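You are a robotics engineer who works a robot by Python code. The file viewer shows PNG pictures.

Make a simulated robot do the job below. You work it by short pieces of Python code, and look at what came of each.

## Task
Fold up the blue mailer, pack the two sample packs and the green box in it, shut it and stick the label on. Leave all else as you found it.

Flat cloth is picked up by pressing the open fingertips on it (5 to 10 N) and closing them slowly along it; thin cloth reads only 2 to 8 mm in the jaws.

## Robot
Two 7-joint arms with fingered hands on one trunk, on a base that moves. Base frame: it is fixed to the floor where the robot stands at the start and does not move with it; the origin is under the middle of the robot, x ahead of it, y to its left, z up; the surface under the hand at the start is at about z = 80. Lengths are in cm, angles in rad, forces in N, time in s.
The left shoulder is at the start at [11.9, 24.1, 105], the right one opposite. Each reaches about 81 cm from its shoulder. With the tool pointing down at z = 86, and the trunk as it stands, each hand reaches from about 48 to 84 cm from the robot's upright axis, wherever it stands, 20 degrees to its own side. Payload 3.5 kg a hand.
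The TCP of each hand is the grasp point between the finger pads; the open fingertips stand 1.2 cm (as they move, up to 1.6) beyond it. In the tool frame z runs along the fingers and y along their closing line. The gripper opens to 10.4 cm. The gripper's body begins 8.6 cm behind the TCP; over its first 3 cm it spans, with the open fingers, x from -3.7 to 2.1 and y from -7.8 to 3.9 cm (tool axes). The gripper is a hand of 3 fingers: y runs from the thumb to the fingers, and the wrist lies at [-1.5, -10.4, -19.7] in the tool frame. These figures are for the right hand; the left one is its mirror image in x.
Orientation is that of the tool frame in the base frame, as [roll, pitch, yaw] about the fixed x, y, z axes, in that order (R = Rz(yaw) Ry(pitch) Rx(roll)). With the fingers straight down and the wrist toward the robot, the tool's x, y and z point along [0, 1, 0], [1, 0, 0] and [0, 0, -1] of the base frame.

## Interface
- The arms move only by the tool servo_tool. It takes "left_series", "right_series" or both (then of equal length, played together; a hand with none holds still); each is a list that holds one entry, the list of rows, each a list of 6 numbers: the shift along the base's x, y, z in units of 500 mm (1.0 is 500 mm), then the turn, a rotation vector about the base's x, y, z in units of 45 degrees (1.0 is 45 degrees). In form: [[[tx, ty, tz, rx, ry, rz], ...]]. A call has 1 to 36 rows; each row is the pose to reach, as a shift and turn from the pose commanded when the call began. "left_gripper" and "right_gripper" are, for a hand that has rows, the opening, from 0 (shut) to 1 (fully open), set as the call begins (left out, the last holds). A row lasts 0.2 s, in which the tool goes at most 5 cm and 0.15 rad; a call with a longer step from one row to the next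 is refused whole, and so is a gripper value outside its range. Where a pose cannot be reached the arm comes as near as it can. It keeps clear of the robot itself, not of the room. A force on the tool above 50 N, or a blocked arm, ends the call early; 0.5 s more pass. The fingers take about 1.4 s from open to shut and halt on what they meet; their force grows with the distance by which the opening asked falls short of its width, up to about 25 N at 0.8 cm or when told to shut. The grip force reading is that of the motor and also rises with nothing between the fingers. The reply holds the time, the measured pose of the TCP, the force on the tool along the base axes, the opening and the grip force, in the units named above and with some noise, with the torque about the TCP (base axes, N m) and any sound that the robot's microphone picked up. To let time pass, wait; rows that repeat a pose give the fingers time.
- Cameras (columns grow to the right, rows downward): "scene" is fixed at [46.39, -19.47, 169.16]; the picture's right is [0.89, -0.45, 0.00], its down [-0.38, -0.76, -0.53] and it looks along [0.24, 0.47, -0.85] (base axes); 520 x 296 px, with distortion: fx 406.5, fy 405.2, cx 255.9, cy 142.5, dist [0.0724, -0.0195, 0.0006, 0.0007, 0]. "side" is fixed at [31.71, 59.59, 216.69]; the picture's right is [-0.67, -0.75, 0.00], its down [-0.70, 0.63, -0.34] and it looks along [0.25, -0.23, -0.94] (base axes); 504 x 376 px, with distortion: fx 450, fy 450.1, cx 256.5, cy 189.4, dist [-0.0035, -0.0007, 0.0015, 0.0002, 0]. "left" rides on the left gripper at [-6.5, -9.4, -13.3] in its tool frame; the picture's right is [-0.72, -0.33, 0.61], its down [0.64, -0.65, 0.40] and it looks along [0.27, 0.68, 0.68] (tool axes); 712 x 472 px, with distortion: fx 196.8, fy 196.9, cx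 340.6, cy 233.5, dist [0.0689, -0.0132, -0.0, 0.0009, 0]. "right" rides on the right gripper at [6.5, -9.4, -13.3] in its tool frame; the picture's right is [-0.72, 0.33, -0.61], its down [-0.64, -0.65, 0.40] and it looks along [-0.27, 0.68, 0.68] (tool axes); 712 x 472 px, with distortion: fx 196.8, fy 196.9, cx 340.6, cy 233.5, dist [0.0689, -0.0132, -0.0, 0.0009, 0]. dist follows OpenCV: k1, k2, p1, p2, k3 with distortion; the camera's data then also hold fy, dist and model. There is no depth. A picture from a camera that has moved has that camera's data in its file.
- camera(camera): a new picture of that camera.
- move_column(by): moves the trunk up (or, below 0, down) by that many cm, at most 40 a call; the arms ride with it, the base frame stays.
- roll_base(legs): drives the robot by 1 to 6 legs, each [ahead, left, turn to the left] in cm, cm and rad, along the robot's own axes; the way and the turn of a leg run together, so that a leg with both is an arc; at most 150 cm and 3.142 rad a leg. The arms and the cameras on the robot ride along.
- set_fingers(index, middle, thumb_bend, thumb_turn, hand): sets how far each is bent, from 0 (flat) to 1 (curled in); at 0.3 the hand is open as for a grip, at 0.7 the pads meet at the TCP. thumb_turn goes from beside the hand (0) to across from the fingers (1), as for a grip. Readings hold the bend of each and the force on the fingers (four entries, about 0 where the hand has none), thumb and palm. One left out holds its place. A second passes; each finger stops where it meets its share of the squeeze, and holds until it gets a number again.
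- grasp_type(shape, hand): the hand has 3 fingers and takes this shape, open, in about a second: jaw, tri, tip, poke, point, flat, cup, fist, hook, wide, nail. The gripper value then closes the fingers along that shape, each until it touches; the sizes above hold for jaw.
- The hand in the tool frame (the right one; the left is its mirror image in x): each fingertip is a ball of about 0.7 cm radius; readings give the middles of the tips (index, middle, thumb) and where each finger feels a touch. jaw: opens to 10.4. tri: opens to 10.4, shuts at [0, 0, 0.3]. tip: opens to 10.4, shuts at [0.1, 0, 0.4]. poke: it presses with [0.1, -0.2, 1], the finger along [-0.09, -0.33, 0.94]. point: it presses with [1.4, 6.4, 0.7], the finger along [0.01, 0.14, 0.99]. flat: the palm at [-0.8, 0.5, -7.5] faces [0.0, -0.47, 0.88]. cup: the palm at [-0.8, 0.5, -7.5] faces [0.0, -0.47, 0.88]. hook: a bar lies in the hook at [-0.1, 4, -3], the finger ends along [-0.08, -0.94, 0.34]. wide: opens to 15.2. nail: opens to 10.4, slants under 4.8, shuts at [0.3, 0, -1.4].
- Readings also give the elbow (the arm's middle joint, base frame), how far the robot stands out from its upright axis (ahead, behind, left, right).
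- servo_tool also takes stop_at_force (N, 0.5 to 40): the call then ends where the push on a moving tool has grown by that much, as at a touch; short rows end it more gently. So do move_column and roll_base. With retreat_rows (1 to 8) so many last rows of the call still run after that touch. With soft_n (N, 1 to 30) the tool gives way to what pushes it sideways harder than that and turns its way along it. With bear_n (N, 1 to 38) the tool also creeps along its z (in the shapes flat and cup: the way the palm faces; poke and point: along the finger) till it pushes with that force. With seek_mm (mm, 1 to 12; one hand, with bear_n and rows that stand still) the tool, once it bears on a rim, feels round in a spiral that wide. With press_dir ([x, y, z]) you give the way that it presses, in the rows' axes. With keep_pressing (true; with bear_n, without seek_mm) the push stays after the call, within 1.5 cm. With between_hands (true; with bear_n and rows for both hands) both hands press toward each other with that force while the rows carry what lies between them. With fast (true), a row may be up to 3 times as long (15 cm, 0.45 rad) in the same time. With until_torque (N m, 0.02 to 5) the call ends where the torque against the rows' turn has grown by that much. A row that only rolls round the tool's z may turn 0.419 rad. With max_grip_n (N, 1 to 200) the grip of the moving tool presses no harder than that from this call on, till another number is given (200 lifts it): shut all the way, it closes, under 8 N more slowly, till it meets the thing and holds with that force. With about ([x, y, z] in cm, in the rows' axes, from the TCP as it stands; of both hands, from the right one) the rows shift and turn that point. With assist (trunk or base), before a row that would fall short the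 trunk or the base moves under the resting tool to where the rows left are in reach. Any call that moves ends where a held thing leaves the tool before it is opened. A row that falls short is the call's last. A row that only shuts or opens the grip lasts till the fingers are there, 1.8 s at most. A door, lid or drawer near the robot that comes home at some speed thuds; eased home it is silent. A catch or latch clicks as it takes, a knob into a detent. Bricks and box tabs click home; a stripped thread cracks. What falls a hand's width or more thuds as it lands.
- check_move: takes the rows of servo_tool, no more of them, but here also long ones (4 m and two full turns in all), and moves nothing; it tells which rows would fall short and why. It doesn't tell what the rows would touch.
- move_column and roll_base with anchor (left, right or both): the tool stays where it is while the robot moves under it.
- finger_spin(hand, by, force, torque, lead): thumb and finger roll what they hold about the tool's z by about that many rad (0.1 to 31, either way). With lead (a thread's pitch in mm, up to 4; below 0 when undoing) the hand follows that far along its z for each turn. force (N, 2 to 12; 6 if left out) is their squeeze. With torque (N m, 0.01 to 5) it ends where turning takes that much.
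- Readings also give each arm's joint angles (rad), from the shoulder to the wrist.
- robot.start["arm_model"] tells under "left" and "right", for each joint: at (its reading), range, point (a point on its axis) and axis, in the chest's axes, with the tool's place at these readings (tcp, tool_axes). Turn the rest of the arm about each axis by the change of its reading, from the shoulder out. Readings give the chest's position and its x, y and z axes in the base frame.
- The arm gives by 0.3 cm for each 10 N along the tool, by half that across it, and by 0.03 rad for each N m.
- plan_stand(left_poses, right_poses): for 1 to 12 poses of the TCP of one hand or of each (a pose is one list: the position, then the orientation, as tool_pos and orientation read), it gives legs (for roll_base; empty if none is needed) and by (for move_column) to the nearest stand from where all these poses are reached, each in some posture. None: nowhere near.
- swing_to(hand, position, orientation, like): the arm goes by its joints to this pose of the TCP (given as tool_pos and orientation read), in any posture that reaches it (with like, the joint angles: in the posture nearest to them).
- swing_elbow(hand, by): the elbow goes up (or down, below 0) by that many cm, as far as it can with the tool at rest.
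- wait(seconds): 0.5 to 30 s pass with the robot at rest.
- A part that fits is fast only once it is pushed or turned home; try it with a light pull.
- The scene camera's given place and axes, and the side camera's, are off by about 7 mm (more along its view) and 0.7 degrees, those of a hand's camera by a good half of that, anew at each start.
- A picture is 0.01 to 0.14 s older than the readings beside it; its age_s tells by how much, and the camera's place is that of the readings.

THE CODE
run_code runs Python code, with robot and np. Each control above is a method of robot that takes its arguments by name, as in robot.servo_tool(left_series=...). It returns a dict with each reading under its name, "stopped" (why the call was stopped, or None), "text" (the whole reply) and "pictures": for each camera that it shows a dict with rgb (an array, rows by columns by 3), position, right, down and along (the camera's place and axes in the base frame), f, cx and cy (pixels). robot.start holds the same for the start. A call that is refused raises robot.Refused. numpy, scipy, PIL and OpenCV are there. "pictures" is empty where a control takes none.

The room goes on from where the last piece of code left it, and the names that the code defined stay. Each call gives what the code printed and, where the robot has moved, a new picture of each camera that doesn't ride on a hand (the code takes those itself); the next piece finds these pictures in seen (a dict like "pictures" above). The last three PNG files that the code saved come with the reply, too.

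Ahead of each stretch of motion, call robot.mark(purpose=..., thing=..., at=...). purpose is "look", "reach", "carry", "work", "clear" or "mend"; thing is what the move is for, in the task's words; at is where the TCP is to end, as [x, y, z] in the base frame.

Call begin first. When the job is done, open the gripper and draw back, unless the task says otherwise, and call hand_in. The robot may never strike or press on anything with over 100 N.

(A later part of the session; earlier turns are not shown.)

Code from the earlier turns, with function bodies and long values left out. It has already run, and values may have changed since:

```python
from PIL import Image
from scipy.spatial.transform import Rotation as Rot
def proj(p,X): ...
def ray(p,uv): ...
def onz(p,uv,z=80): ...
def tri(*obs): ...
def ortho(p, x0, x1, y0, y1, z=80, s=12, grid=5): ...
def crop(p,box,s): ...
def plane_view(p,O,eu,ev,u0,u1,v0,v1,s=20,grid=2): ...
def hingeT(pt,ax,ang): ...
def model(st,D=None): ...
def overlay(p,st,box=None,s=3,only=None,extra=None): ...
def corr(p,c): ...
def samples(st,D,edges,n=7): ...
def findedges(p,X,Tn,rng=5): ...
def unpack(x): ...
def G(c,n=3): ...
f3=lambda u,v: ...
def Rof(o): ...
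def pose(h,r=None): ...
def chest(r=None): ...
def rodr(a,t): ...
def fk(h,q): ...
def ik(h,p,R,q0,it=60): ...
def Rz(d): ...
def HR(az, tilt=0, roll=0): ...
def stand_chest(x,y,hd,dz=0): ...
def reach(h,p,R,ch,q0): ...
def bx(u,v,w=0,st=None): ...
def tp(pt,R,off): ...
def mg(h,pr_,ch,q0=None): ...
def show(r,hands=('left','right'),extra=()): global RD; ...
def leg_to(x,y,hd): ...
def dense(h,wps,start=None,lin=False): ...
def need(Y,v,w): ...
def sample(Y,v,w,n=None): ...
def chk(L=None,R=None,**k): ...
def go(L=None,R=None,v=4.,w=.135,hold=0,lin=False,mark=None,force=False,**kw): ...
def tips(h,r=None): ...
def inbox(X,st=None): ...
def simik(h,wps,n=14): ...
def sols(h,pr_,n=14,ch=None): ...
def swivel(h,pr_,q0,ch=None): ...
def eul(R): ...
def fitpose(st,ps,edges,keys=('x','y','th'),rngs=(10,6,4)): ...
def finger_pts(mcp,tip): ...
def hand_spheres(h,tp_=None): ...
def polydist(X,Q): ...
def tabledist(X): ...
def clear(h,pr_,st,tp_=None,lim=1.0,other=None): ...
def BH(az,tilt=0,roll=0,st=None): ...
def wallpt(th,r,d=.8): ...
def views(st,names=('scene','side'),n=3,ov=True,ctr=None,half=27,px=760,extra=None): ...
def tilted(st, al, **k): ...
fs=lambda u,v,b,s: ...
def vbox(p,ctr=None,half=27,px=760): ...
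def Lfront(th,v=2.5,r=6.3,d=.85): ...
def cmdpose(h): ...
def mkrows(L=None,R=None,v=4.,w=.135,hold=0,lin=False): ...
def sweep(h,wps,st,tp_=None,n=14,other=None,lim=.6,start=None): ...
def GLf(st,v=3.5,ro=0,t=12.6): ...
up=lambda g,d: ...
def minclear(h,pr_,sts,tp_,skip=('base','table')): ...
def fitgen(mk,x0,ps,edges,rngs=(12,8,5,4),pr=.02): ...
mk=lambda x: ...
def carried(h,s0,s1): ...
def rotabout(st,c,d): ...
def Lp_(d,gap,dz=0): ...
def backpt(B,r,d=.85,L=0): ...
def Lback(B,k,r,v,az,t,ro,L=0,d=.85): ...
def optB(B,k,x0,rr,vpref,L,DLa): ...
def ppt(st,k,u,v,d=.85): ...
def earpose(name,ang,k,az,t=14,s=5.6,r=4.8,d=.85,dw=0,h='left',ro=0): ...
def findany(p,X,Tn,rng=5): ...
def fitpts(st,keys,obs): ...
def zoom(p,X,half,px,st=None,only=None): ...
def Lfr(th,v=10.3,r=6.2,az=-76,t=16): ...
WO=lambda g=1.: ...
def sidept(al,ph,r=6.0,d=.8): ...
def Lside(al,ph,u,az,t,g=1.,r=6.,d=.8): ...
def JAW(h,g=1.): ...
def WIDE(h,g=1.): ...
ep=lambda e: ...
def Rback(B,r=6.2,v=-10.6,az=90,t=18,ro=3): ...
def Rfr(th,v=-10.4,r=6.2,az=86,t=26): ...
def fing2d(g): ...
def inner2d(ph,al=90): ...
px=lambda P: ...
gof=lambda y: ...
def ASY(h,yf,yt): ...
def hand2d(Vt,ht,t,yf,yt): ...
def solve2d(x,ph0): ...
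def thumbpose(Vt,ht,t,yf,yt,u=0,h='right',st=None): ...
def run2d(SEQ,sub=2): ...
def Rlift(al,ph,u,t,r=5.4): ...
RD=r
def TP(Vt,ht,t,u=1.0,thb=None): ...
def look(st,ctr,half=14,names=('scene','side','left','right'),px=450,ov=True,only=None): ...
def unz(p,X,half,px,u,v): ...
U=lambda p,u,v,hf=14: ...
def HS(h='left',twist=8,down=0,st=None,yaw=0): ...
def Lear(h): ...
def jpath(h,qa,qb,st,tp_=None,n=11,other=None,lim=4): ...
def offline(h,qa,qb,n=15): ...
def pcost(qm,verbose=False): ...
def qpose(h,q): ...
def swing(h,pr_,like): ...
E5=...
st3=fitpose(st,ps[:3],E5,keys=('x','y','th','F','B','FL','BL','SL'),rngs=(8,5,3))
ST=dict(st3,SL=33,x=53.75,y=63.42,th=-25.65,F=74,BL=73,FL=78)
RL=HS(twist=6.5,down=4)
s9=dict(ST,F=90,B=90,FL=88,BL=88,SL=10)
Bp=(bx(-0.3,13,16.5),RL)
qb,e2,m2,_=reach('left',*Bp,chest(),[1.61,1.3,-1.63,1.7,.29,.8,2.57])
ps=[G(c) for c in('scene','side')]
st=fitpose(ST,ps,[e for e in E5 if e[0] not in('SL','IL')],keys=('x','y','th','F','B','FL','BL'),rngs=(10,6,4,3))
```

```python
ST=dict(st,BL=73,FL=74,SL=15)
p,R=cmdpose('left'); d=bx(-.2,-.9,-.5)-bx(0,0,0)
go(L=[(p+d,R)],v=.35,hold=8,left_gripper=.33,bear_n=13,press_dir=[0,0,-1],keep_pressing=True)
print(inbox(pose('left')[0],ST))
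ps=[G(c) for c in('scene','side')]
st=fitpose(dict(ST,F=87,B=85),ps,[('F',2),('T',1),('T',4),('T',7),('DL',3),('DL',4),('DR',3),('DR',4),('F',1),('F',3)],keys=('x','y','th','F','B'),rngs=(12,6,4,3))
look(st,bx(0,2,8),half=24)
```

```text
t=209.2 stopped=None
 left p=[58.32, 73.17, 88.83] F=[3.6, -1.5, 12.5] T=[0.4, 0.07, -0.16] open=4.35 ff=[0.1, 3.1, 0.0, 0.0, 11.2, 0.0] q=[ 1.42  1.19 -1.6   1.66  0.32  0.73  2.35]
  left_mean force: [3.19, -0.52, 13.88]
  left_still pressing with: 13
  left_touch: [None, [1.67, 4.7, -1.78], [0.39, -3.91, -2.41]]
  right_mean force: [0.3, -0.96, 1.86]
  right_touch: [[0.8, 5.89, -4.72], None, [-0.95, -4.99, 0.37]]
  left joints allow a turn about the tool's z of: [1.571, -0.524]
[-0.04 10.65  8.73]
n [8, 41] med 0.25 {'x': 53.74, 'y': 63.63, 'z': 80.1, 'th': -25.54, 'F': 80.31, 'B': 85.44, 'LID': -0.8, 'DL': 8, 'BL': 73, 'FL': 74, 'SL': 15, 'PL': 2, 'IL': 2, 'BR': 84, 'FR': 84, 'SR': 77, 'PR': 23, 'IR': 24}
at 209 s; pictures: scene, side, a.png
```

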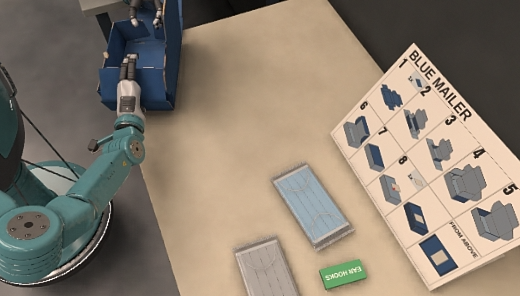

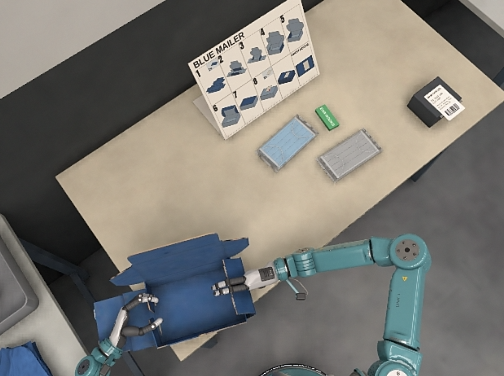

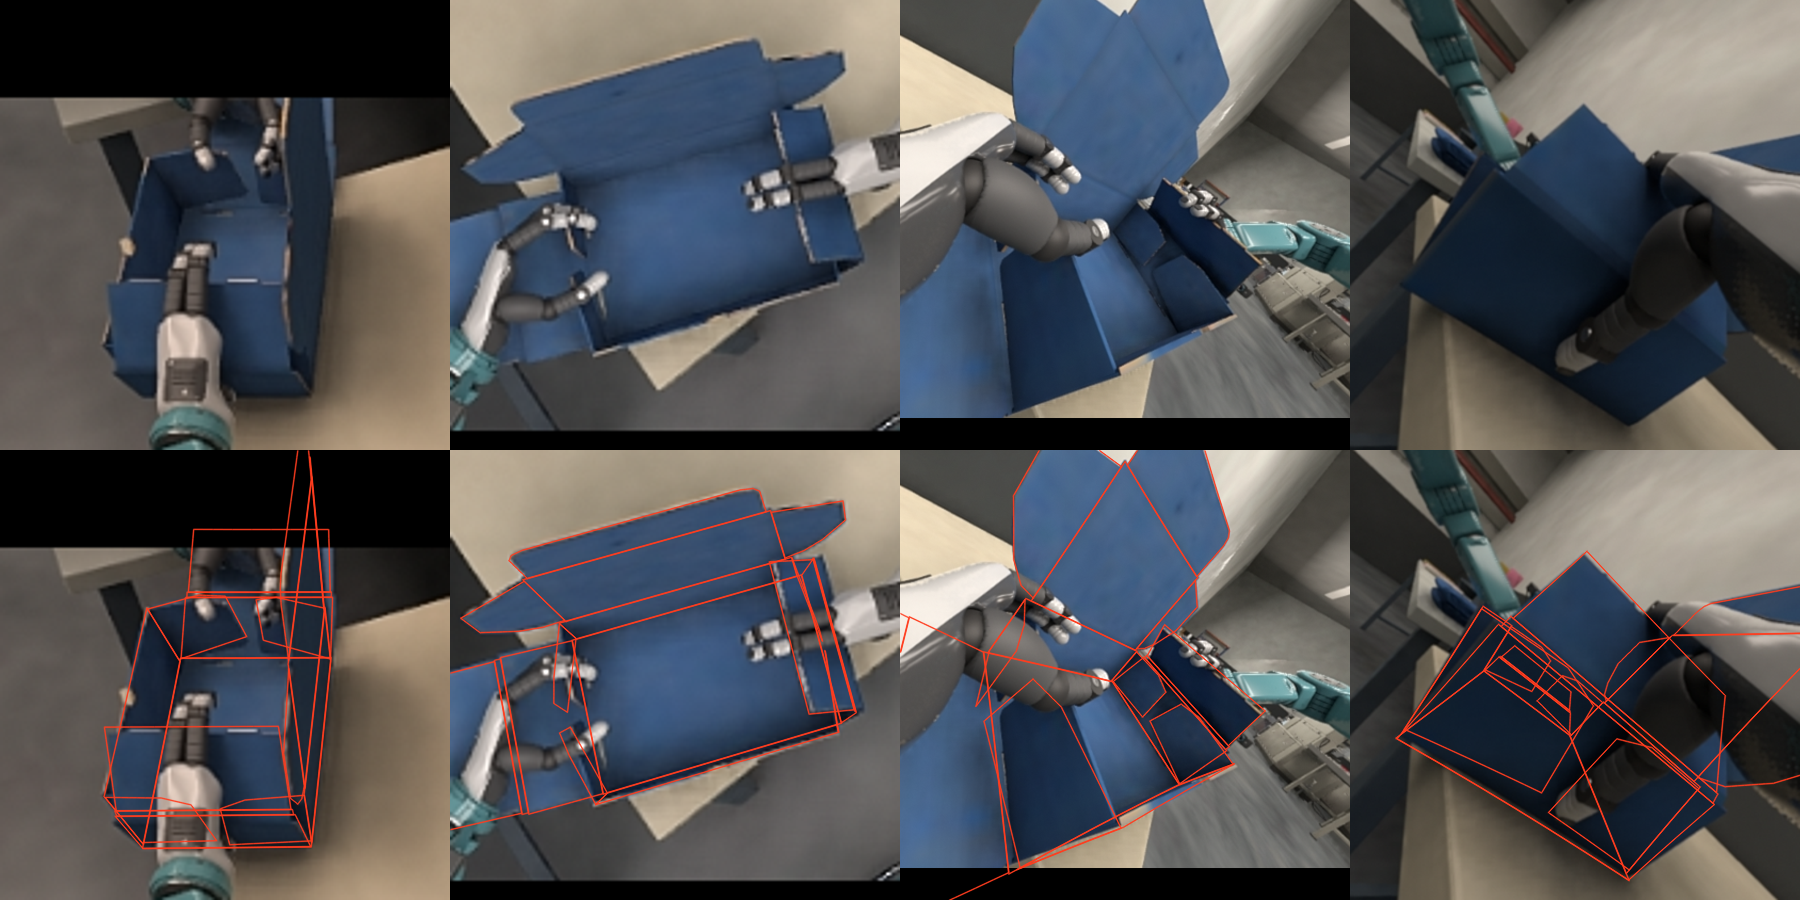

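```python
ST=dict(st,BL=80,FL=80)
p,R=cmdpose('left'); d=bx(.25,-.3,-.3)-bx(0,0,0)
go(L=[(p+d,R)],v=.25,hold=7,left_gripper=.2,bear_n=13,press_dir=[0,0,-1],keep_pressing=True)
print(inbox(pose('left')[0],ST))
E6=[('F',2),('T',1),('T',4),('T',7),('DL',3),('DL',4),('DR',3),('DR',4),('F',1),('F',3)]
ps=[G(c) for c in('scene','side')]
st=fitpose(dict(ST,F=87,B=89),ps,E6,keys=('x','y','th','F','B'),rngs=(8,6,4,3))
look(st,bx(0,2,8),half=24)
```

```text
t=211.4 stopped=None
 left p=[58.39, 72.81, 88.48] F=[4.4, -0.6, 14.7] T=[0.42, -0.07, -0.15] open=2.53 ff=[0.0, 4.7, 0.1, 0.0, 11.2, 0.0] q=[ 1.42  1.18 -1.6   1.65  0.32  0.73  2.34]
  left_mean force: [3.14, 0.11, 13.67]
  left_still pressing with: 13
  left_touch: [None, [1.72, 3.85, -1.72], [0.45, -3.33, -2.94]]
  right_mean force: [-0.04, -0.78, 1.8]
  right_touch: [[0.76, 5.97, -4.8], None, [-0.99, -5.02, 0.31]]
  left joints allow a turn about the tool's z of: [1.571, -0.524]
[ 0.24 10.29  8.38]
n [6, 37] med 0.25 {'x': 54.2, 'y': 63.35, 'z': 80.1, 'th': -25.28, 'F': 75.26, 'B': 91.38, 'LID': -0.8, 'DL': 8, 'BL': 80, 'FL': 80, 'SL': 15, 'PL': 2, 'IL': 2, 'BR': 84, 'FR': 84, 'SR': 77, 'PR': 23, 'IR': 24}
at 211 s; pictures: scene, side, a.png
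```

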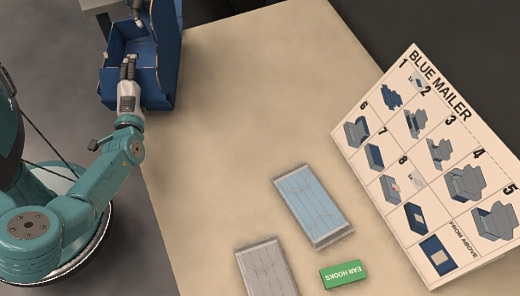

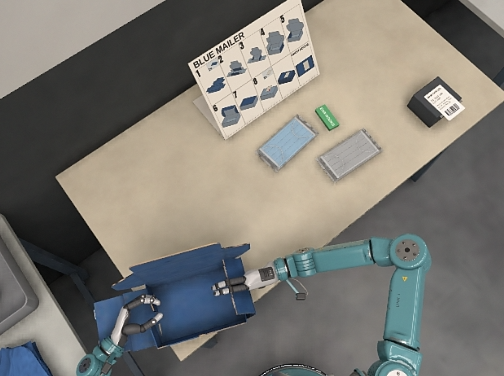

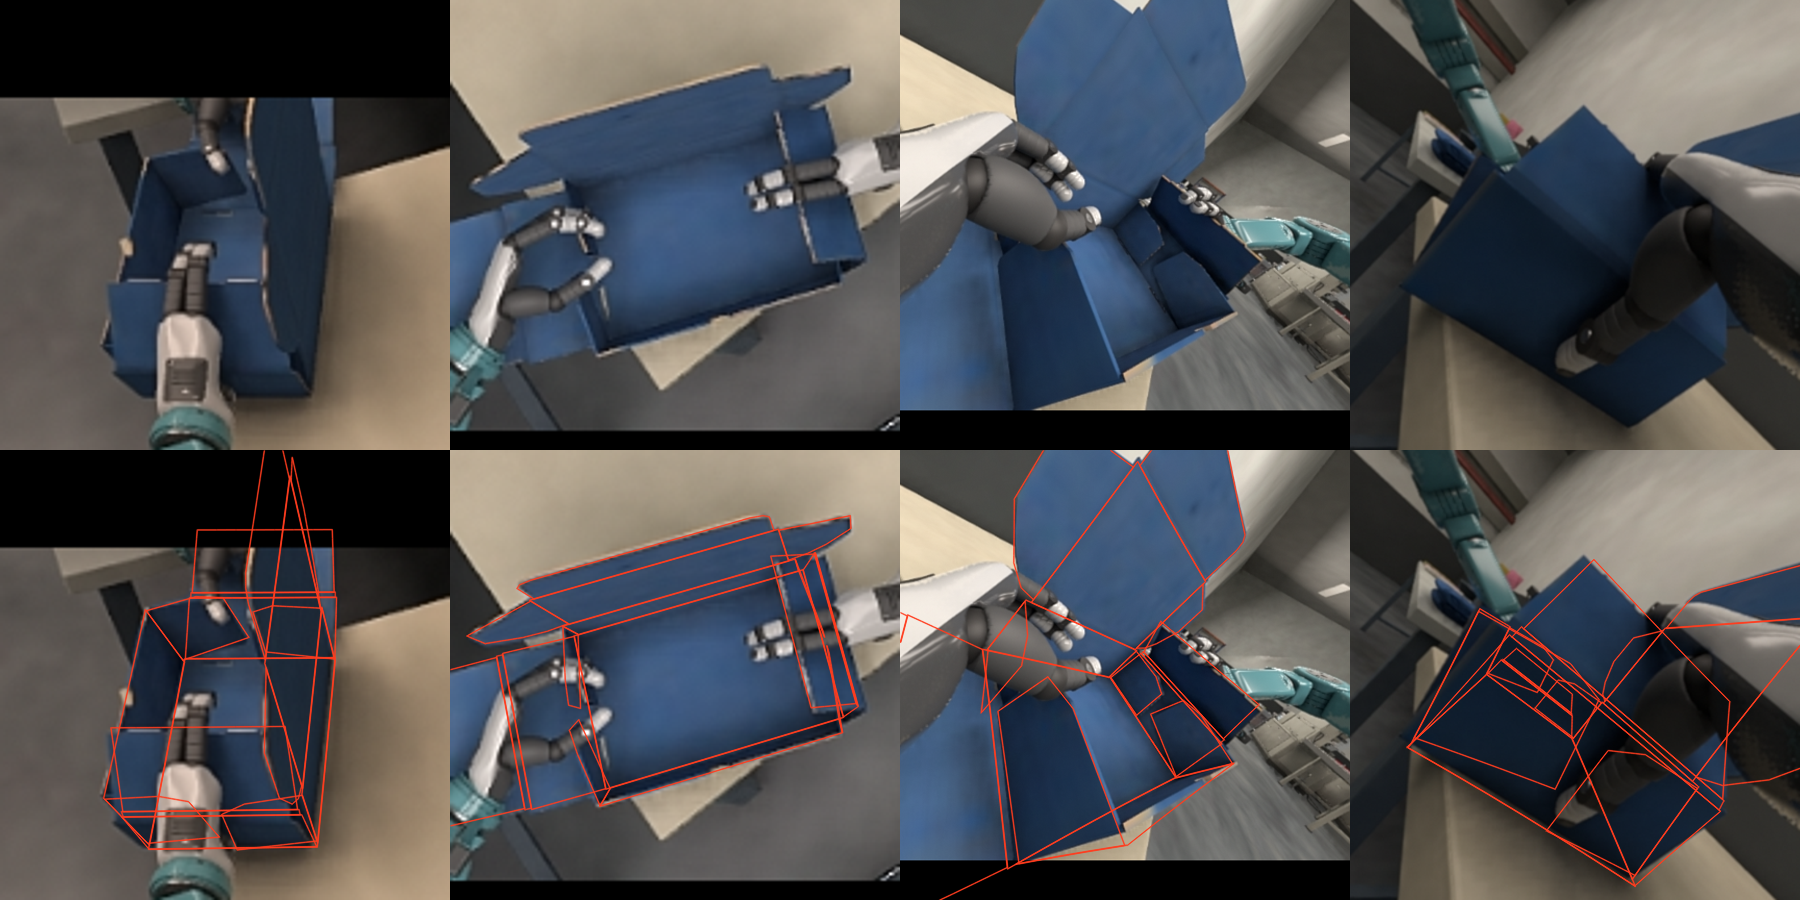

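```python
ps=[G(c) for c in('scene','side','left','right')]
s0=dict(ST,x=53.75,y=63.63,th=-25.5,F=82,B=90,BL=88,FL=84)
E7=[('F',2),('F',1),('F',3),('T',1),('T',4),('T',7),('DL',3),('DL',4),('DR',2),('DR',3),('DR',4),('IR',0),('IR',1),('IR',2),('SR',0),('base',3)]
st=fitpose(s0,ps[:2],E7,keys=('F','B','LID','SR','PR'),rngs=(4,3,3))
st=fitpose(st,ps[:2],E7,keys=('x','y','th','F','B','LID','SR','PR'),rngs=(3,3))
ims=[zoom(p,c,h_,600,s) for s in(None,st) for p,c,h_ in((ps[1],bx(0,-11,8),13),(ps[2],bx(0,-11,8),13),(ps[3],bx(-3,-13,6),9))]
Image.fromarray(np.vstack([np.hstack(ims[:3]),np.hstack(ims[3:])])).save('a.png')
Image.fromarray(ps[2]['rgb']).resize((1424,944),Image.LANCZOS).save('b.png')
print(inbox(tips('right')[0],st),inbox(tips('right')[2],st))
```

```text
n [21, 47] med 0.19 {'x': 53.75, 'y': 63.63, 'z': 80.1, 'th': -25.5, 'F': 79.45, 'B': 89.93, 'LID': -0.22, 'DL': 8, 'BL': 88, 'FL': 84, 'SL': 15, 'PL': 2, 'IL': 2, 'BR': 84, 'FR': 84, 'SR': 70.56, 'PR': 35.45, 'IR': 24}
n [23, 46] med 0.2 {'x': 53.69, 'y': 63.63, 'z': 80.1, 'th': -25.46, 'F': 79.98, 'B': 89.56, 'LID': 0.13, 'DL': 8, 'BL': 88, 'FL': 84, 'SL': 15, 'PL': 2, 'IL': 2, 'BR': 84, 'FR': 84, 'SR': 71.11, 'PR': 35.44, 'IR': 24}
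[-0.55 -6.51 13.87] [  0.91 -14.47   2.26]
at 211 s; pictures: a.png, b.png
```

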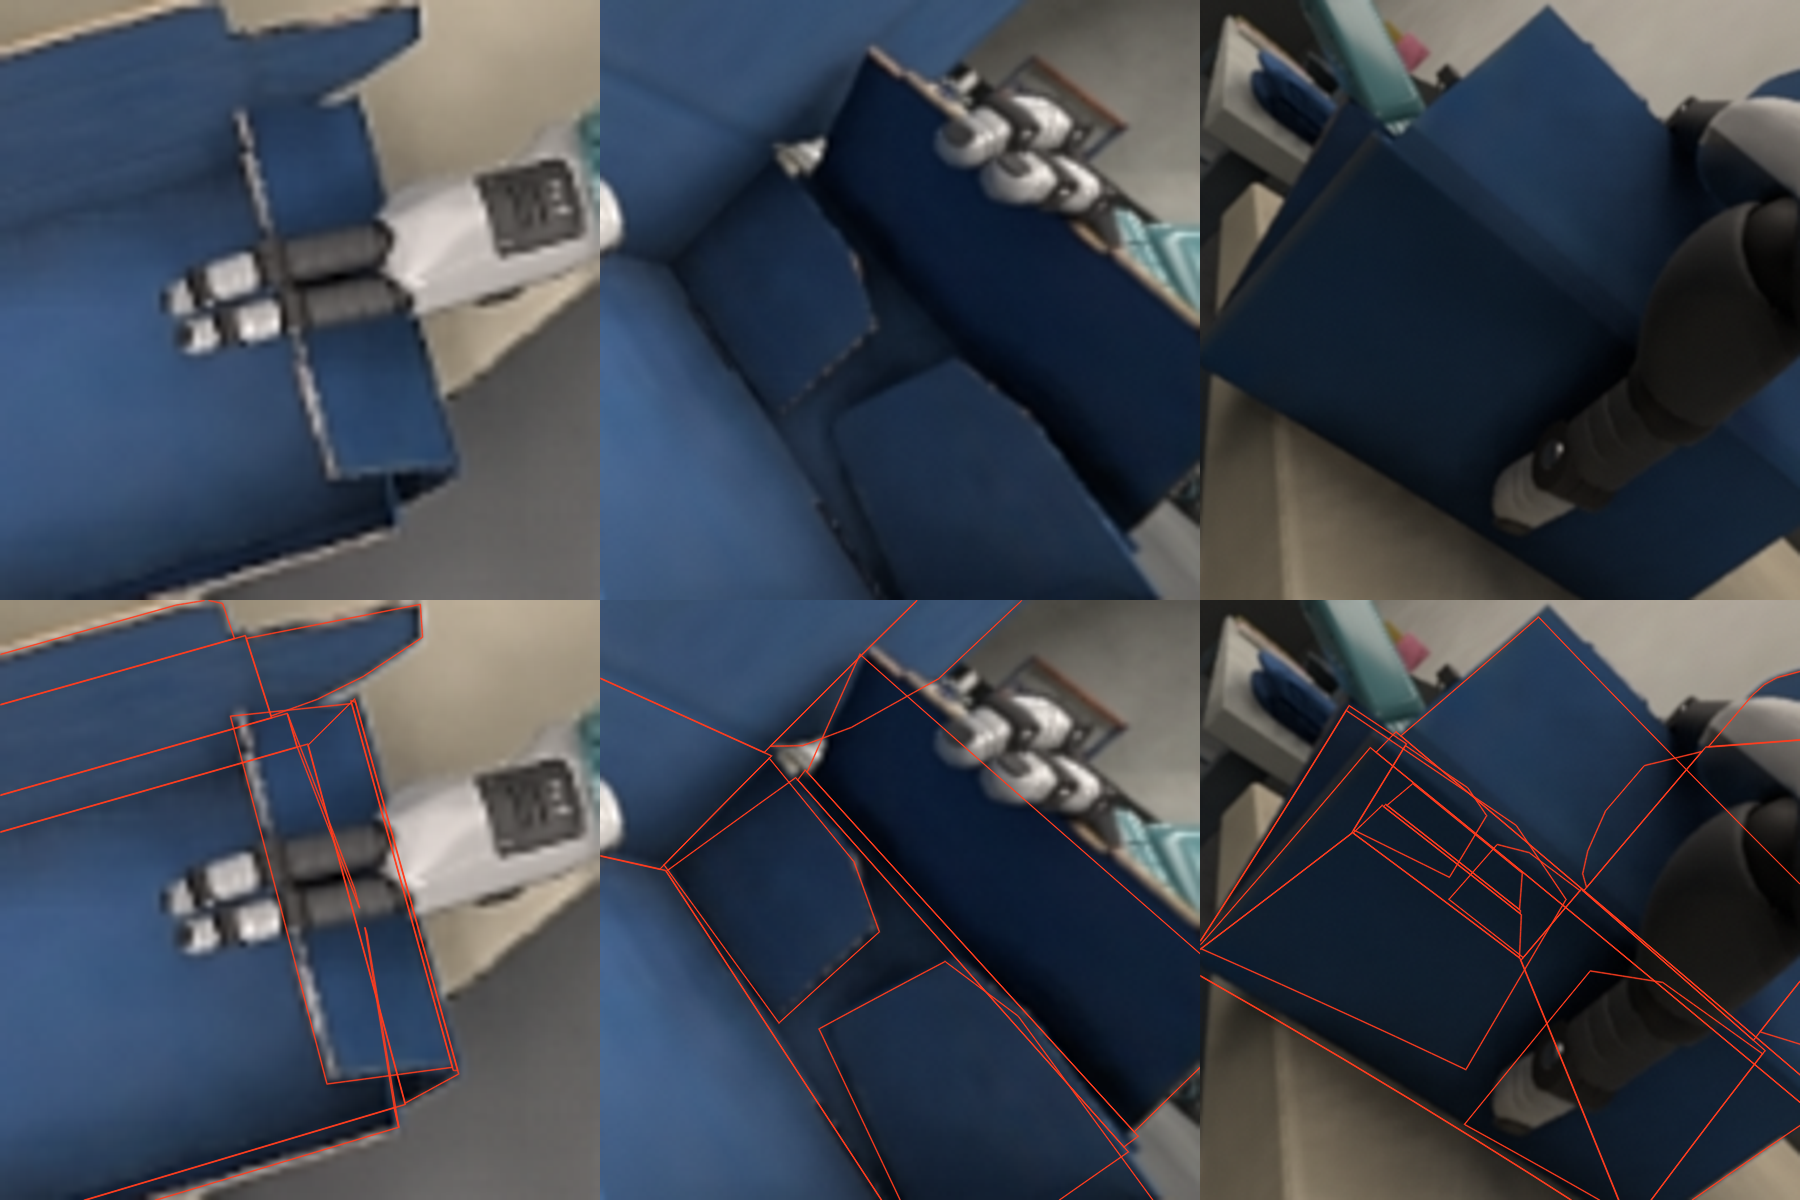

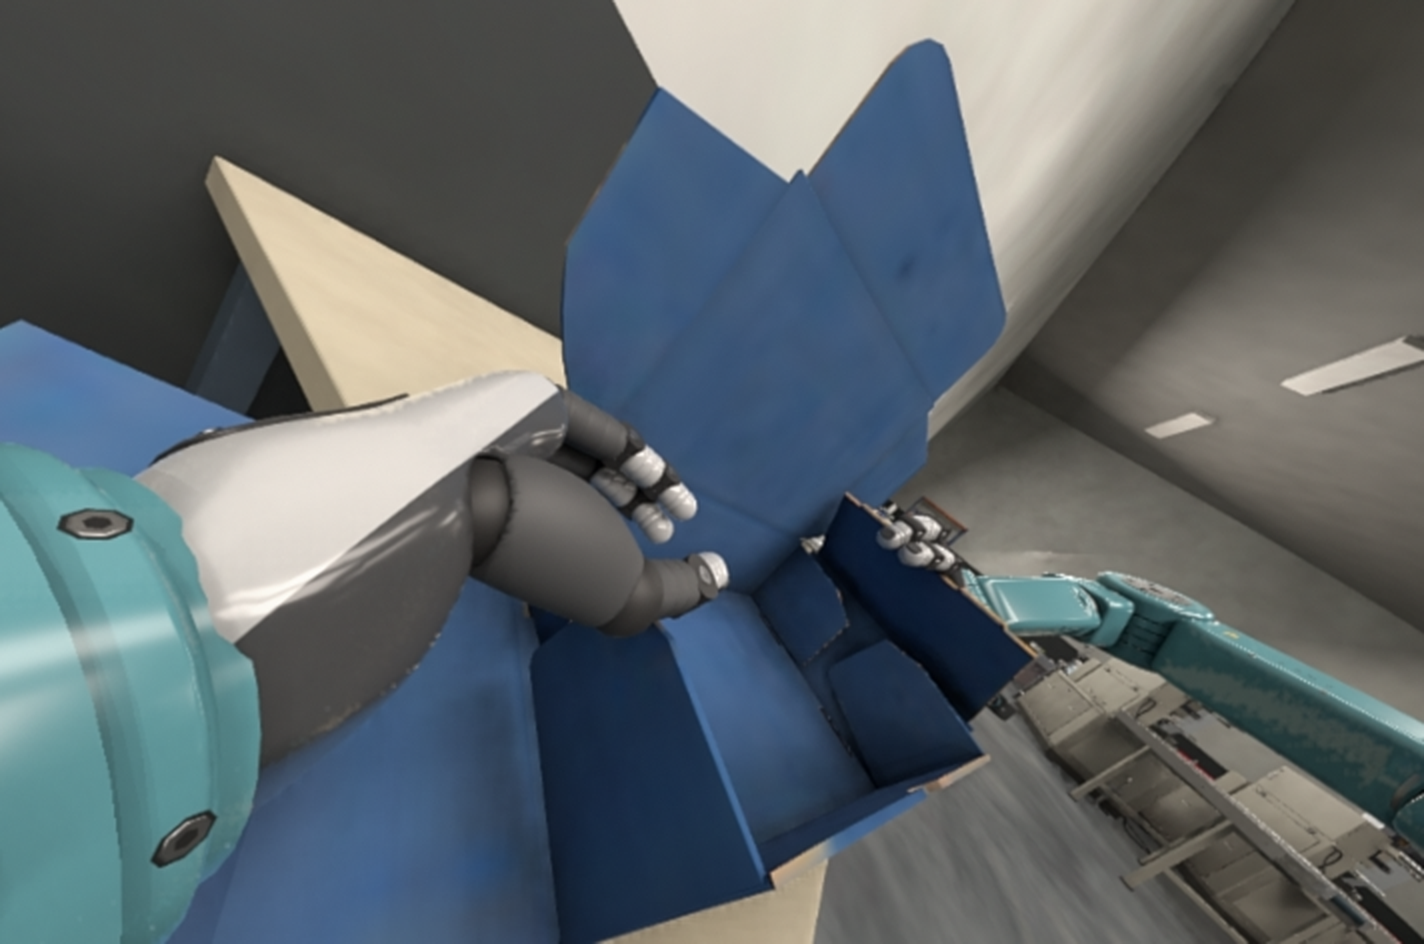

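```python
ST=dict(st)
p,R=pose('left'); Cf=p+R@np.array([1.72,3.85,-1.72]); U=bx(1,0,0)-bx(0,0,0); V=bx(0,1,0)-bx(0,0,0); Wz=np.array([0,0,1.])
def rot_at(pr_,C,axis,deg):
    Q=Rot.from_rotvec(np.array(axis)*np.radians(deg)).as_matrix(); return C+Q@(pr_[0]-C),Q@pr_[1]
P1=rot_at((p-[0,0,.05],R),Cf,V,8)
print(inbox(Cf,ST),inbox(P1[0],ST))
go(L=[P1],w=.06,mark=('mend','blue mailer: thumb back onto the front left ear',p))
p1,R1=cmdpose('left'); P2=(p1-1.5*U+[0,0,-.2*0],R1)
go(L=[P2],v=.8,left_gripper=.48,hold=1)
print(inbox(pose('left')[0],ST))
look(ST,bx(-3,12,8),half=10)
```

```text
[ 4.32 12.12  7.25] [ 0.49 10.31  8.88]
t=212.8 stopped=stopped in row 5 (left hand): the held thing left the tool; the commanded pose is now the measured one
 left p=[58.39, 72.82, 89.1] F=[-0.7, 0.5, 3.3] T=[0.01, -0.13, 0.04] open=2.99 ff=[0.0, 3.1, 0.0, 0.0, 0.0, 0.1] q=[ 1.5   1.2  -1.66  1.68  0.24  0.68  2.51]
  left_touch: [None, [1.84, 4.22, -1.79], None]
  right_touch: [[0.87, 5.81, -4.83], None, [-0.98, -5.07, 0.29]]
  left joints allow a turn about the tool's z of: [1.745, -0.349]
  stopped in row 5 (left hand): the held thing left the tool; the commanded pose is now the measured one
t=213.9 stopped=None
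 left p=[57.17, 73.47, 89.19] F=[-0.9, 0.6, 3.3] T=[0.0, -0.24, 0.03] open=7.71 ff=[0.0, 3.7, 0.1, 0.0, 0.0, 0.0] q=[ 1.48  1.24 -1.65  1.73  0.25  0.68  2.48]
  left_touch: [None, [1.63, 6.11, -2.59], None]
  right_touch: [[0.88, 5.85, -4.77], None, [-0.93, -4.94, 0.23]]
  left joints allow a turn about the tool's z of: [1.745, -0.349]
[-1.09 10.38  9.09]
at 215 s; pictures: scene, side, a.png
```

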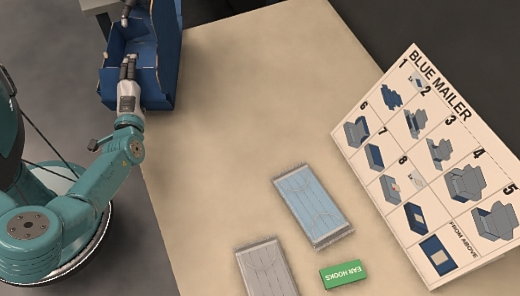

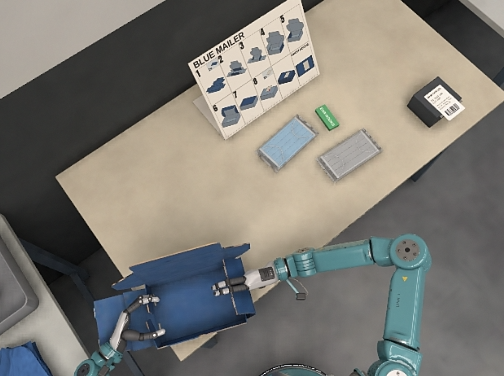

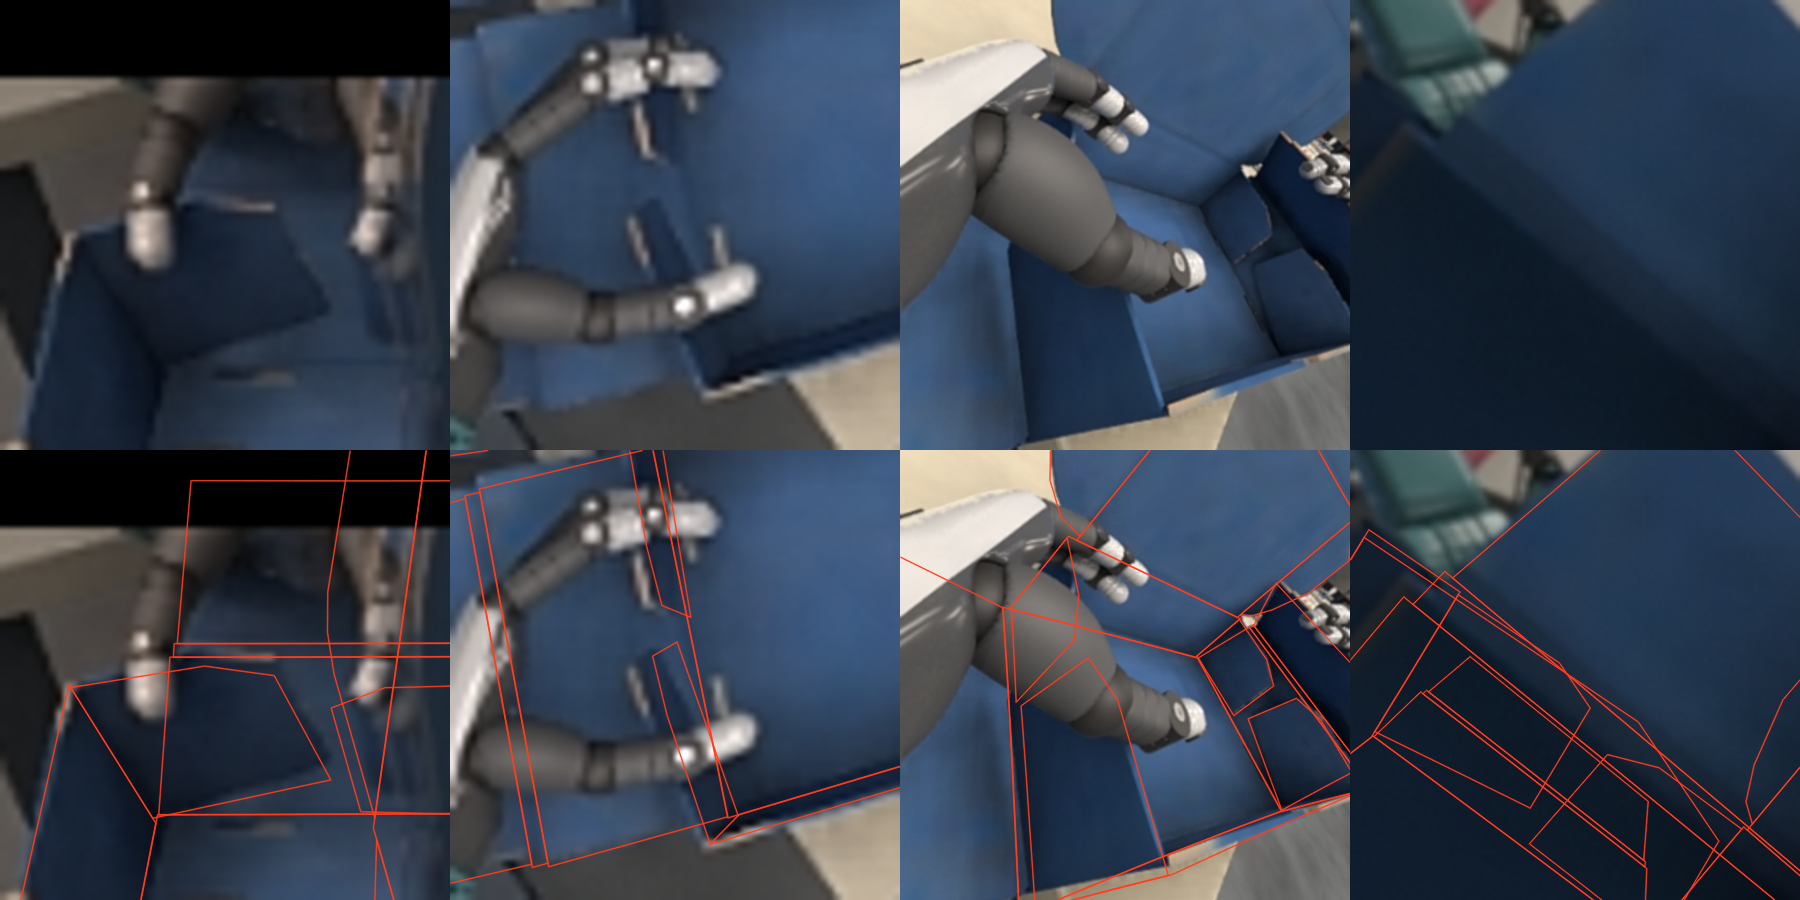

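```python
p,R=cmdpose('left'); Cf=p+R@np.array([1.63,6.11,-2.59])
P1=rot_at((p,R),Cf,V,-4); P2=rot_at((p,R),Cf,V,-8); P2=(P2[0]+.3*U-.6*V,P2[1])
a=mkrows(L=[P1,P2],v=.4,w=.025,hold=5)
robot.mark(purpose='work',thing='blue mailer: press the left ears down, walls upright',at=[round(float(x),1) for x in P2[0]])
go(L=[P1],w=.04)
go(L=[P2],v=.3,w=.02,hold=6,bear_n=15,press_dir=[0,0,-1],keep_pressing=True)
print(inbox(pose('left')[0],ST))
ps=[G(c) for c in('scene','side')]
st=fitpose(dict(ST,F=87),ps,E7,keys=('F','B','LID'),rngs=(5,3,3))
look(st,bx(0,2,8),half=20)
```

```text
t=215.5 stopped=None
 left p=[57.14, 73.46, 88.72] F=[0.0, 0.2, 5.2] T=[0.22, 0.07, 0.0] open=7.31 ff=[0.0, 1.2, 0.0, 0.1, 4.2, 0.1] q=[ 1.43  1.23 -1.62  1.72  0.29  0.7   2.39]
  left_touch: [None, [1.81, 5.57, -2.21], [0.46, -4.58, -2.85]]
  right_touch: [[0.83, 5.73, -4.8], None, [-0.9, -5.02, 0.29]]
  left joints allow a turn about the tool's z of: [1.745, -0.349]
t=218.4 stopped=None
 left p=[56.86, 72.99, 88.26] F=[3.5, 0.0, 13.1] T=[0.55, 0.14, -0.12] open=6.64 ff=[0.0, 1.6, 0.0, 0.1, 11.2, 0.1] q=[ 1.38  1.21 -1.58  1.7   0.33  0.72  2.28]
  left_mean force: [2.92, -0.42, 13.76]
  left_still pressing with: 15
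  left_touch: [None, [1.71, 5.73, -3.26], [0.19, -4.42, -2.98]]
  right_mean force: [-0.49, -0.79, 1.82]
  right_touch: [[0.96, 5.77, -4.83], None, [-0.87, -4.95, 0.33]]
  left joints allow a turn about the tool's z of: [1.571, -0.524]
[-1.16  9.81  8.16]
n [24, 48] med 0.21 {'x': 53.69, 'y': 63.63, 'z': 80.1, 'th': -25.46, 'F': 87.52, 'B': 86.5, 'LID': -0.35, 'DL': 8, 'BL': 88, 'FL': 84, 'SL': 15, 'PL': 2, 'IL': 2, 'BR': 84, 'FR': 84, 'SR': 71.11, 'PR': 35.44, 'IR': 24}
at 218 s; pictures: scene, side, a.png
```

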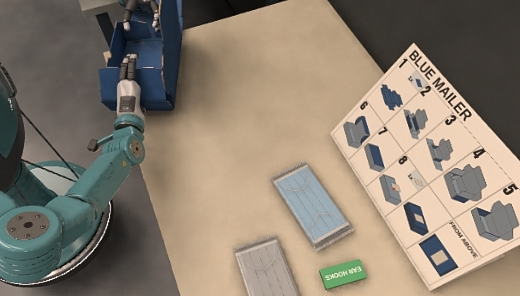

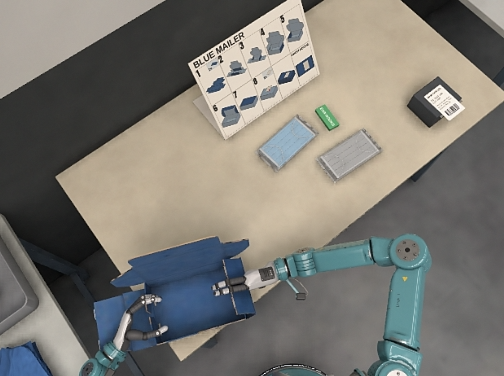

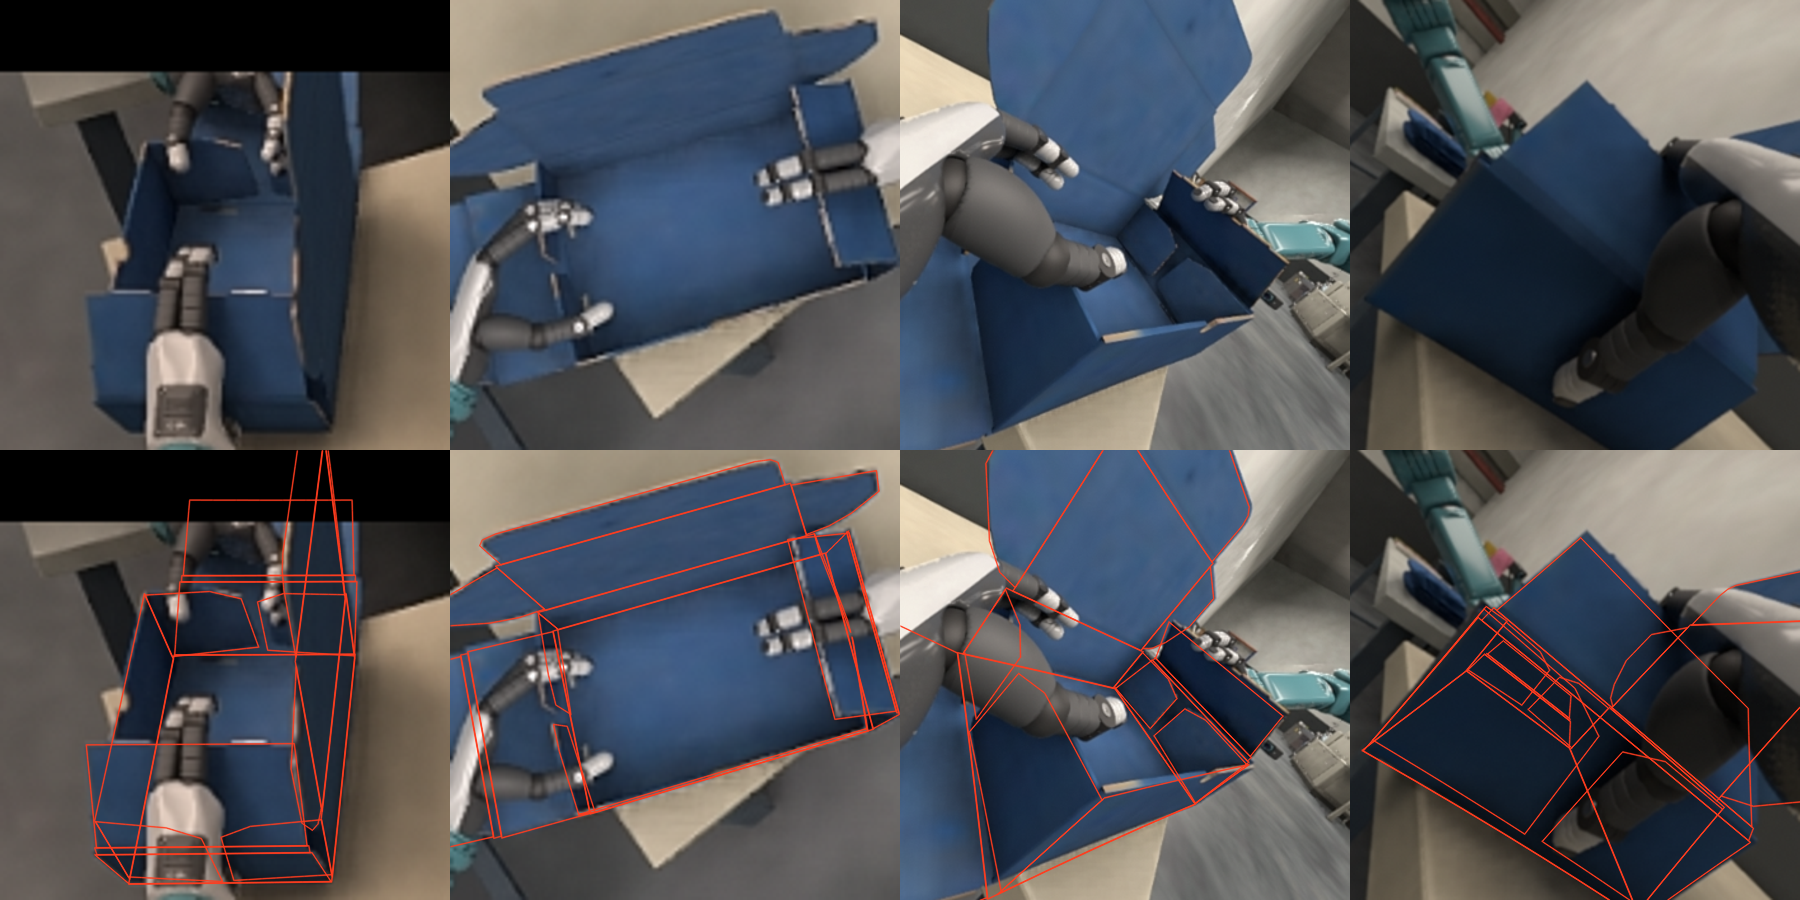

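```python
ST=dict(st)
print(RD['right_fingertips'],RD['right_finger bends'] if 'right_finger bends' in RD else [k for k in RD if 'right' in k])
SEQ=[(13.7,5.3,67,8.2,5.2),(13.7,4.5,65,8.2,5.2),(13.7,3.8,62,8.2,5.2),(13.7,2.6,56,8.2,5.2),(13.7,1.8,51,8.2,5.2),(13.7,3.2,36,5.5,5.5),(13.7,3.6,20,4,4),(13.7,3.6,10,3.2,3.2),(13.7,3,4,2.4,2.4),(13.7,2.6,2,1.6,1.6),(13.7,2.4,0,1.1,1.1)]
run2d(SEQ)
```

```text
[[0.58, 8.35, -1.48], [-1.17, 8.34, -1.3], [-0.86, -5.57, -0.01]] ['right_tool_pos', 'right_orientation', 'right_contact_force', 'right_mean force', 'right_wrist_torque', 'right_opening', 'right_gripper_force', 'right_shape', 'right_bend', 'right_finger forces', 'right_fingertips', 'right_touch', 'right_joint angles', 'right_elbow']
[13.7  5.3 67.   8.2  5.2] phi 4.0 seg 1.5 r 7.7 gap 1.53 gamma 73 Mb/Mphi 1.8 1.2 [ 9.66 18.23]
[13.7  4.9 66.   8.2  5.2] phi 4.0 seg 1.5 r 7.7 gap 1.07 gamma 73 Mb/Mphi 1.8 1.2 [ 9.44 17.76]
[13.7  4.5 65.   8.2  5.2] phi 4.0 seg 1.4 r 7.7 gap 0.62 gamma 74 Mb/Mphi 1.8 1.2 [ 9.21 17.28]
[13.7   4.15 63.5   8.2   5.2 ] phi 4.0 seg 1.3 r 7.7 gap 0.19 gamma 76 Mb/Mphi 1.7 1.2 [ 8.88 16.81]
[13.7  3.8 62.   8.2  5.2] phi 11.0 seg 1.6 r 7.7 gap 0.01 gamma 74 Mb/Mphi 1.3 -0.2 [ 8.55 16.33]
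[13.7  3.2 59.   8.2  5.2] phi 31.5 seg 2.7 r 7.7 gap 0.01 gamma 70 Mb/Mphi 0.4 -4.2 [ 7.9  15.44]
[13.7  2.6 56.   8.2  5.2] phi 44.5 seg 3.0 r 7.7 gap 0.01 gamma 43 Mb/Mphi 1.1 0.4 [ 7.27 14.52]
[13.7  2.2 53.5  8.2  5.2] phi 51.5 seg 3.0 r 7.7 gap 0.06 gamma 26 Mb/Mphi 1.2 0.8 [ 6.75 13.83]
[13.7  1.8 51.   8.2  5.2] phi 57.5 seg 3.0 r 7.7 gap 0.02 gamma 19 Mb/Mphi 1.2 0.9 [ 6.25 13.12]
[13.7   2.5  43.5   6.85  5.35] phi 73.0 seg 3.0 r 7.7 gap 0.04 gamma 23 Mb/Mphi 0.9 0.4 [ 5.04 11.21]
[13.7  3.2 36.   5.5  5.5] phi 84.5 seg 3.0 r 7.7 gap 0.01 gamma 13 Mb/Mphi 0.9 0.5 [4.67 9.62]
[13.7   3.4  28.    4.75  4.75] phi 98.5 seg 3.0 r 7.2 gap 0.04 gamma 0 Mb/Mphi 0.8 0.5 [5.19 7.79]
[13.7  3.6 20.   4.   4. ] phi 112.5 seg 3.0 r 6.5 gap 0.03 gamma -0 Mb/Mphi 0.5 0.1 [6.07 6.25]
[13.7  3.6 15.   3.6  3.6] phi 121.5 seg 3.0 r 6.2 gap 0.01 gamma 0 Mb/Mphi 0.3 -0.0 [6.64 5.37]
[13.7  3.6 10.   3.2  3.2] phi 131.0 seg 3.0 r 5.9 gap 0.03 gamma 0 Mb/Mphi 0.1 -0.2 [7.3  4.61]
[13.7  3.3  7.   2.8  2.8] phi 141.0 seg 3.0 r 5.7 gap 0.02 gamma 0 Mb/Mphi -0.1 -0.4 [8.05 3.87]
[13.7  3.   4.   2.4  2.4] phi 151.0 seg 3.0 r 5.6 gap 0.02 gamma -0 Mb/Mphi -0.2 -0.5 [8.82 3.22]
[13.7  2.8  3.   2.   2. ] phi 160.0 seg 3.0 r 5.4 gap 0.04 gamma 0 Mb/Mphi -0.4 -0.5 [9.62 2.89]
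[13.7  2.6  2.   1.6  1.6] phi 169.0 seg 3.0 r 5.3 gap 0.04 gamma -0 Mb/Mphi -0.5 -0.6 [10.42  2.59]
[13.7   2.5   1.    1.35  1.35] phi 174.5 seg 3.0 r 5.3 gap 0.03 gamma -0 Mb/Mphi -0.5 -0.5 [10.92  2.43]
[13.7  2.4  0.   1.1  1.1] phi 180.0 seg 3.0 r 5.3 gap 0.04 gamma -0 Mb/Mphi -0.5 -0.5 [11.42  2.28]
at 218 s; pictures: a.png
```

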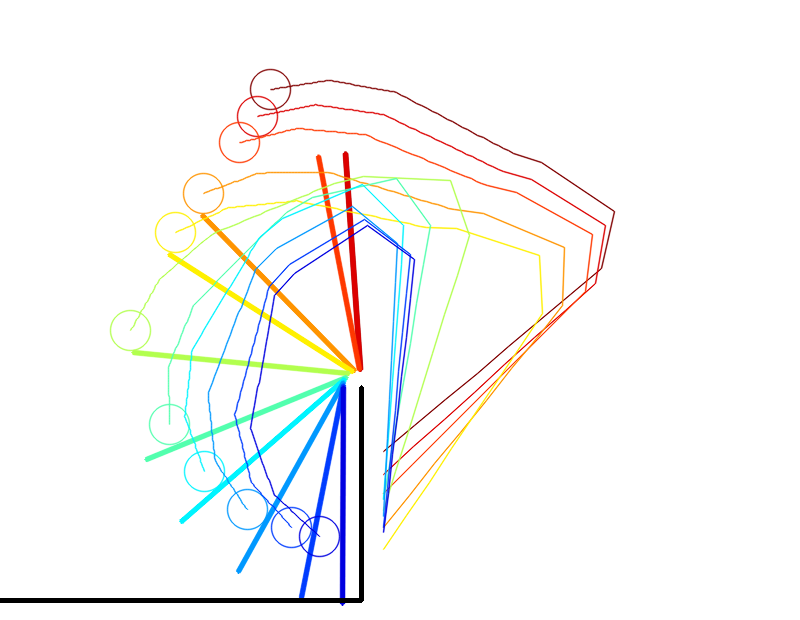

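```python
print(RD['right_bend'],RD['left_bend'])
for g in(1,.8,.6,.42,.2): print(g,fing2d(g).round(2).tolist())
def groove(g):
    P=fing2d(g); a=(P[1]-P[0]);a/=np.linalg.norm(a); b=P[2]-P[1]; b/=np.linalg.norm(b); m=a+b; m/=np.linalg.norm(m); n=np.array([-m[1],m[0]]); return P[1]+.85*n
print([groove(g).round(2) for g in(1,.6,.42)])
p,R=pose('right'); Gt=np.array(RD['right_touch'][0]); print('touch',inbox(p+R@Gt,ST),'thumb',inbox(tips('right')[2],ST),'tilt',np.degrees(np.arcsin(R[2,1])),'az',np.degrees(np.arctan2(R[1,1],R[0,1]))-ST['th'])
def pinchV(Vt,ht,Gr,th):
    D=np.linalg.norm(Gr-th); a=np.degrees(np.arctan2(-(Gr-th)[1],(Gr-th)[0]))
    for ph in np.arange(20,180,.5):
        C,e=inner2d(ph); E=C+7.73*e
        if np.hypot(Vt-E[0],E[1]-ht)<D: break
    return ph,round(np.degrees(np.arctan2(E[1]-ht,Vt-E[0]))-a,1),E.round(1)
off=Gt[1:]-groove(1); print(off)
for g,yt,hs_ in((1,5.3,(2.3,2.6,3)),(.6,5.3,(2.5,3,3.5)),(.5,4.6,(3,3.5,4)),(.42,3.95,(3.5,4,4.5)),(.35,3.4,(4,4.5,5))):
    for ht in hs_: print(g,ht,pinchV(13.8,ht,groove(g)+off,np.array([-yt,.2])))
```

```text
[0.14, 0.16, 0.08, 1.0] [0.43, 0.43, 0.46, 0.96]
1 [[2.7, -8.2], [6.43, -5.3], [7.84, -3.29], [8.4, -1.26]]
0.8 [[2.7, -8.2], [5.76, -4.56], [6.72, -2.27], [6.86, -0.13]]
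0.6 [[2.7, -8.2], [5.11, -4.13], [5.63, -1.73], [5.32, 0.35]]
0.42 [[2.7, -8.2], [4.64, -3.94], [4.72, -1.54], [3.93, 0.36]]
0.2 [[2.7, -8.2], [4.02, -3.68], [3.55, -1.28], [2.24, 0.37]]
[array([ 5.81, -4.71]), array([ 4.32, -3.82]), array([ 3.81, -3.75])]
touch [ -0.9  -10.82  14.02] thumb [  0.83 -14.53   2.25] tilt 49.594671208556974 az 88.93536531369281
[-0.04 -0.12]
1 2.3 (np.float64(68.0), np.float64(21.6), array([ 5.4, 11. ]))
1 2.6 (np.float64(63.5), np.float64(23.4), array([ 5.6, 11.6]))
1 3 (np.float64(56.5), np.float64(26.5), array([ 6.1, 12.4]))
0.6 2.5 (np.float64(93.5), np.float64(5.8), array([4.7, 7.6]))
0.6 3 (np.float64(90.0), np.float64(5.8), array([4.7, 8.1]))
0.6 3.5 (np.float64(85.5), np.float64(6.5), array([4.8, 8.7]))
0.5 3 (np.float64(103.0), np.float64(-5.4), array([4.9, 6.3]))
0.5 3.5 (np.float64(100.5), np.float64(-6.4), array([4.8, 6.6]))
0.5 4 (np.float64(98.0), np.float64(-7.4), array([4.8, 7. ]))
0.42 3.5 (np.float64(112.5), np.float64(-17.8), array([5.2, 5. ]))
0.42 4 (np.float64(111.5), np.float64(-20.3), array([5.2, 5.1]))
0.42 4.5 (np.float64(110.5), np.float64(-22.7), array([5.1, 5.3]))
0.35 4 (np.float64(122.0), np.float64(-31.3), array([5.8, 3.8]))
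0.35 4.5 (np.float64(122.5), np.float64(-35.3), array([5.8, 3.8]))
0.35 5 (np.float64(123.5), np.float64(-39.8), array([5.9, 3.6]))
at 218 s; pictures: none, as the robot has not moved
```

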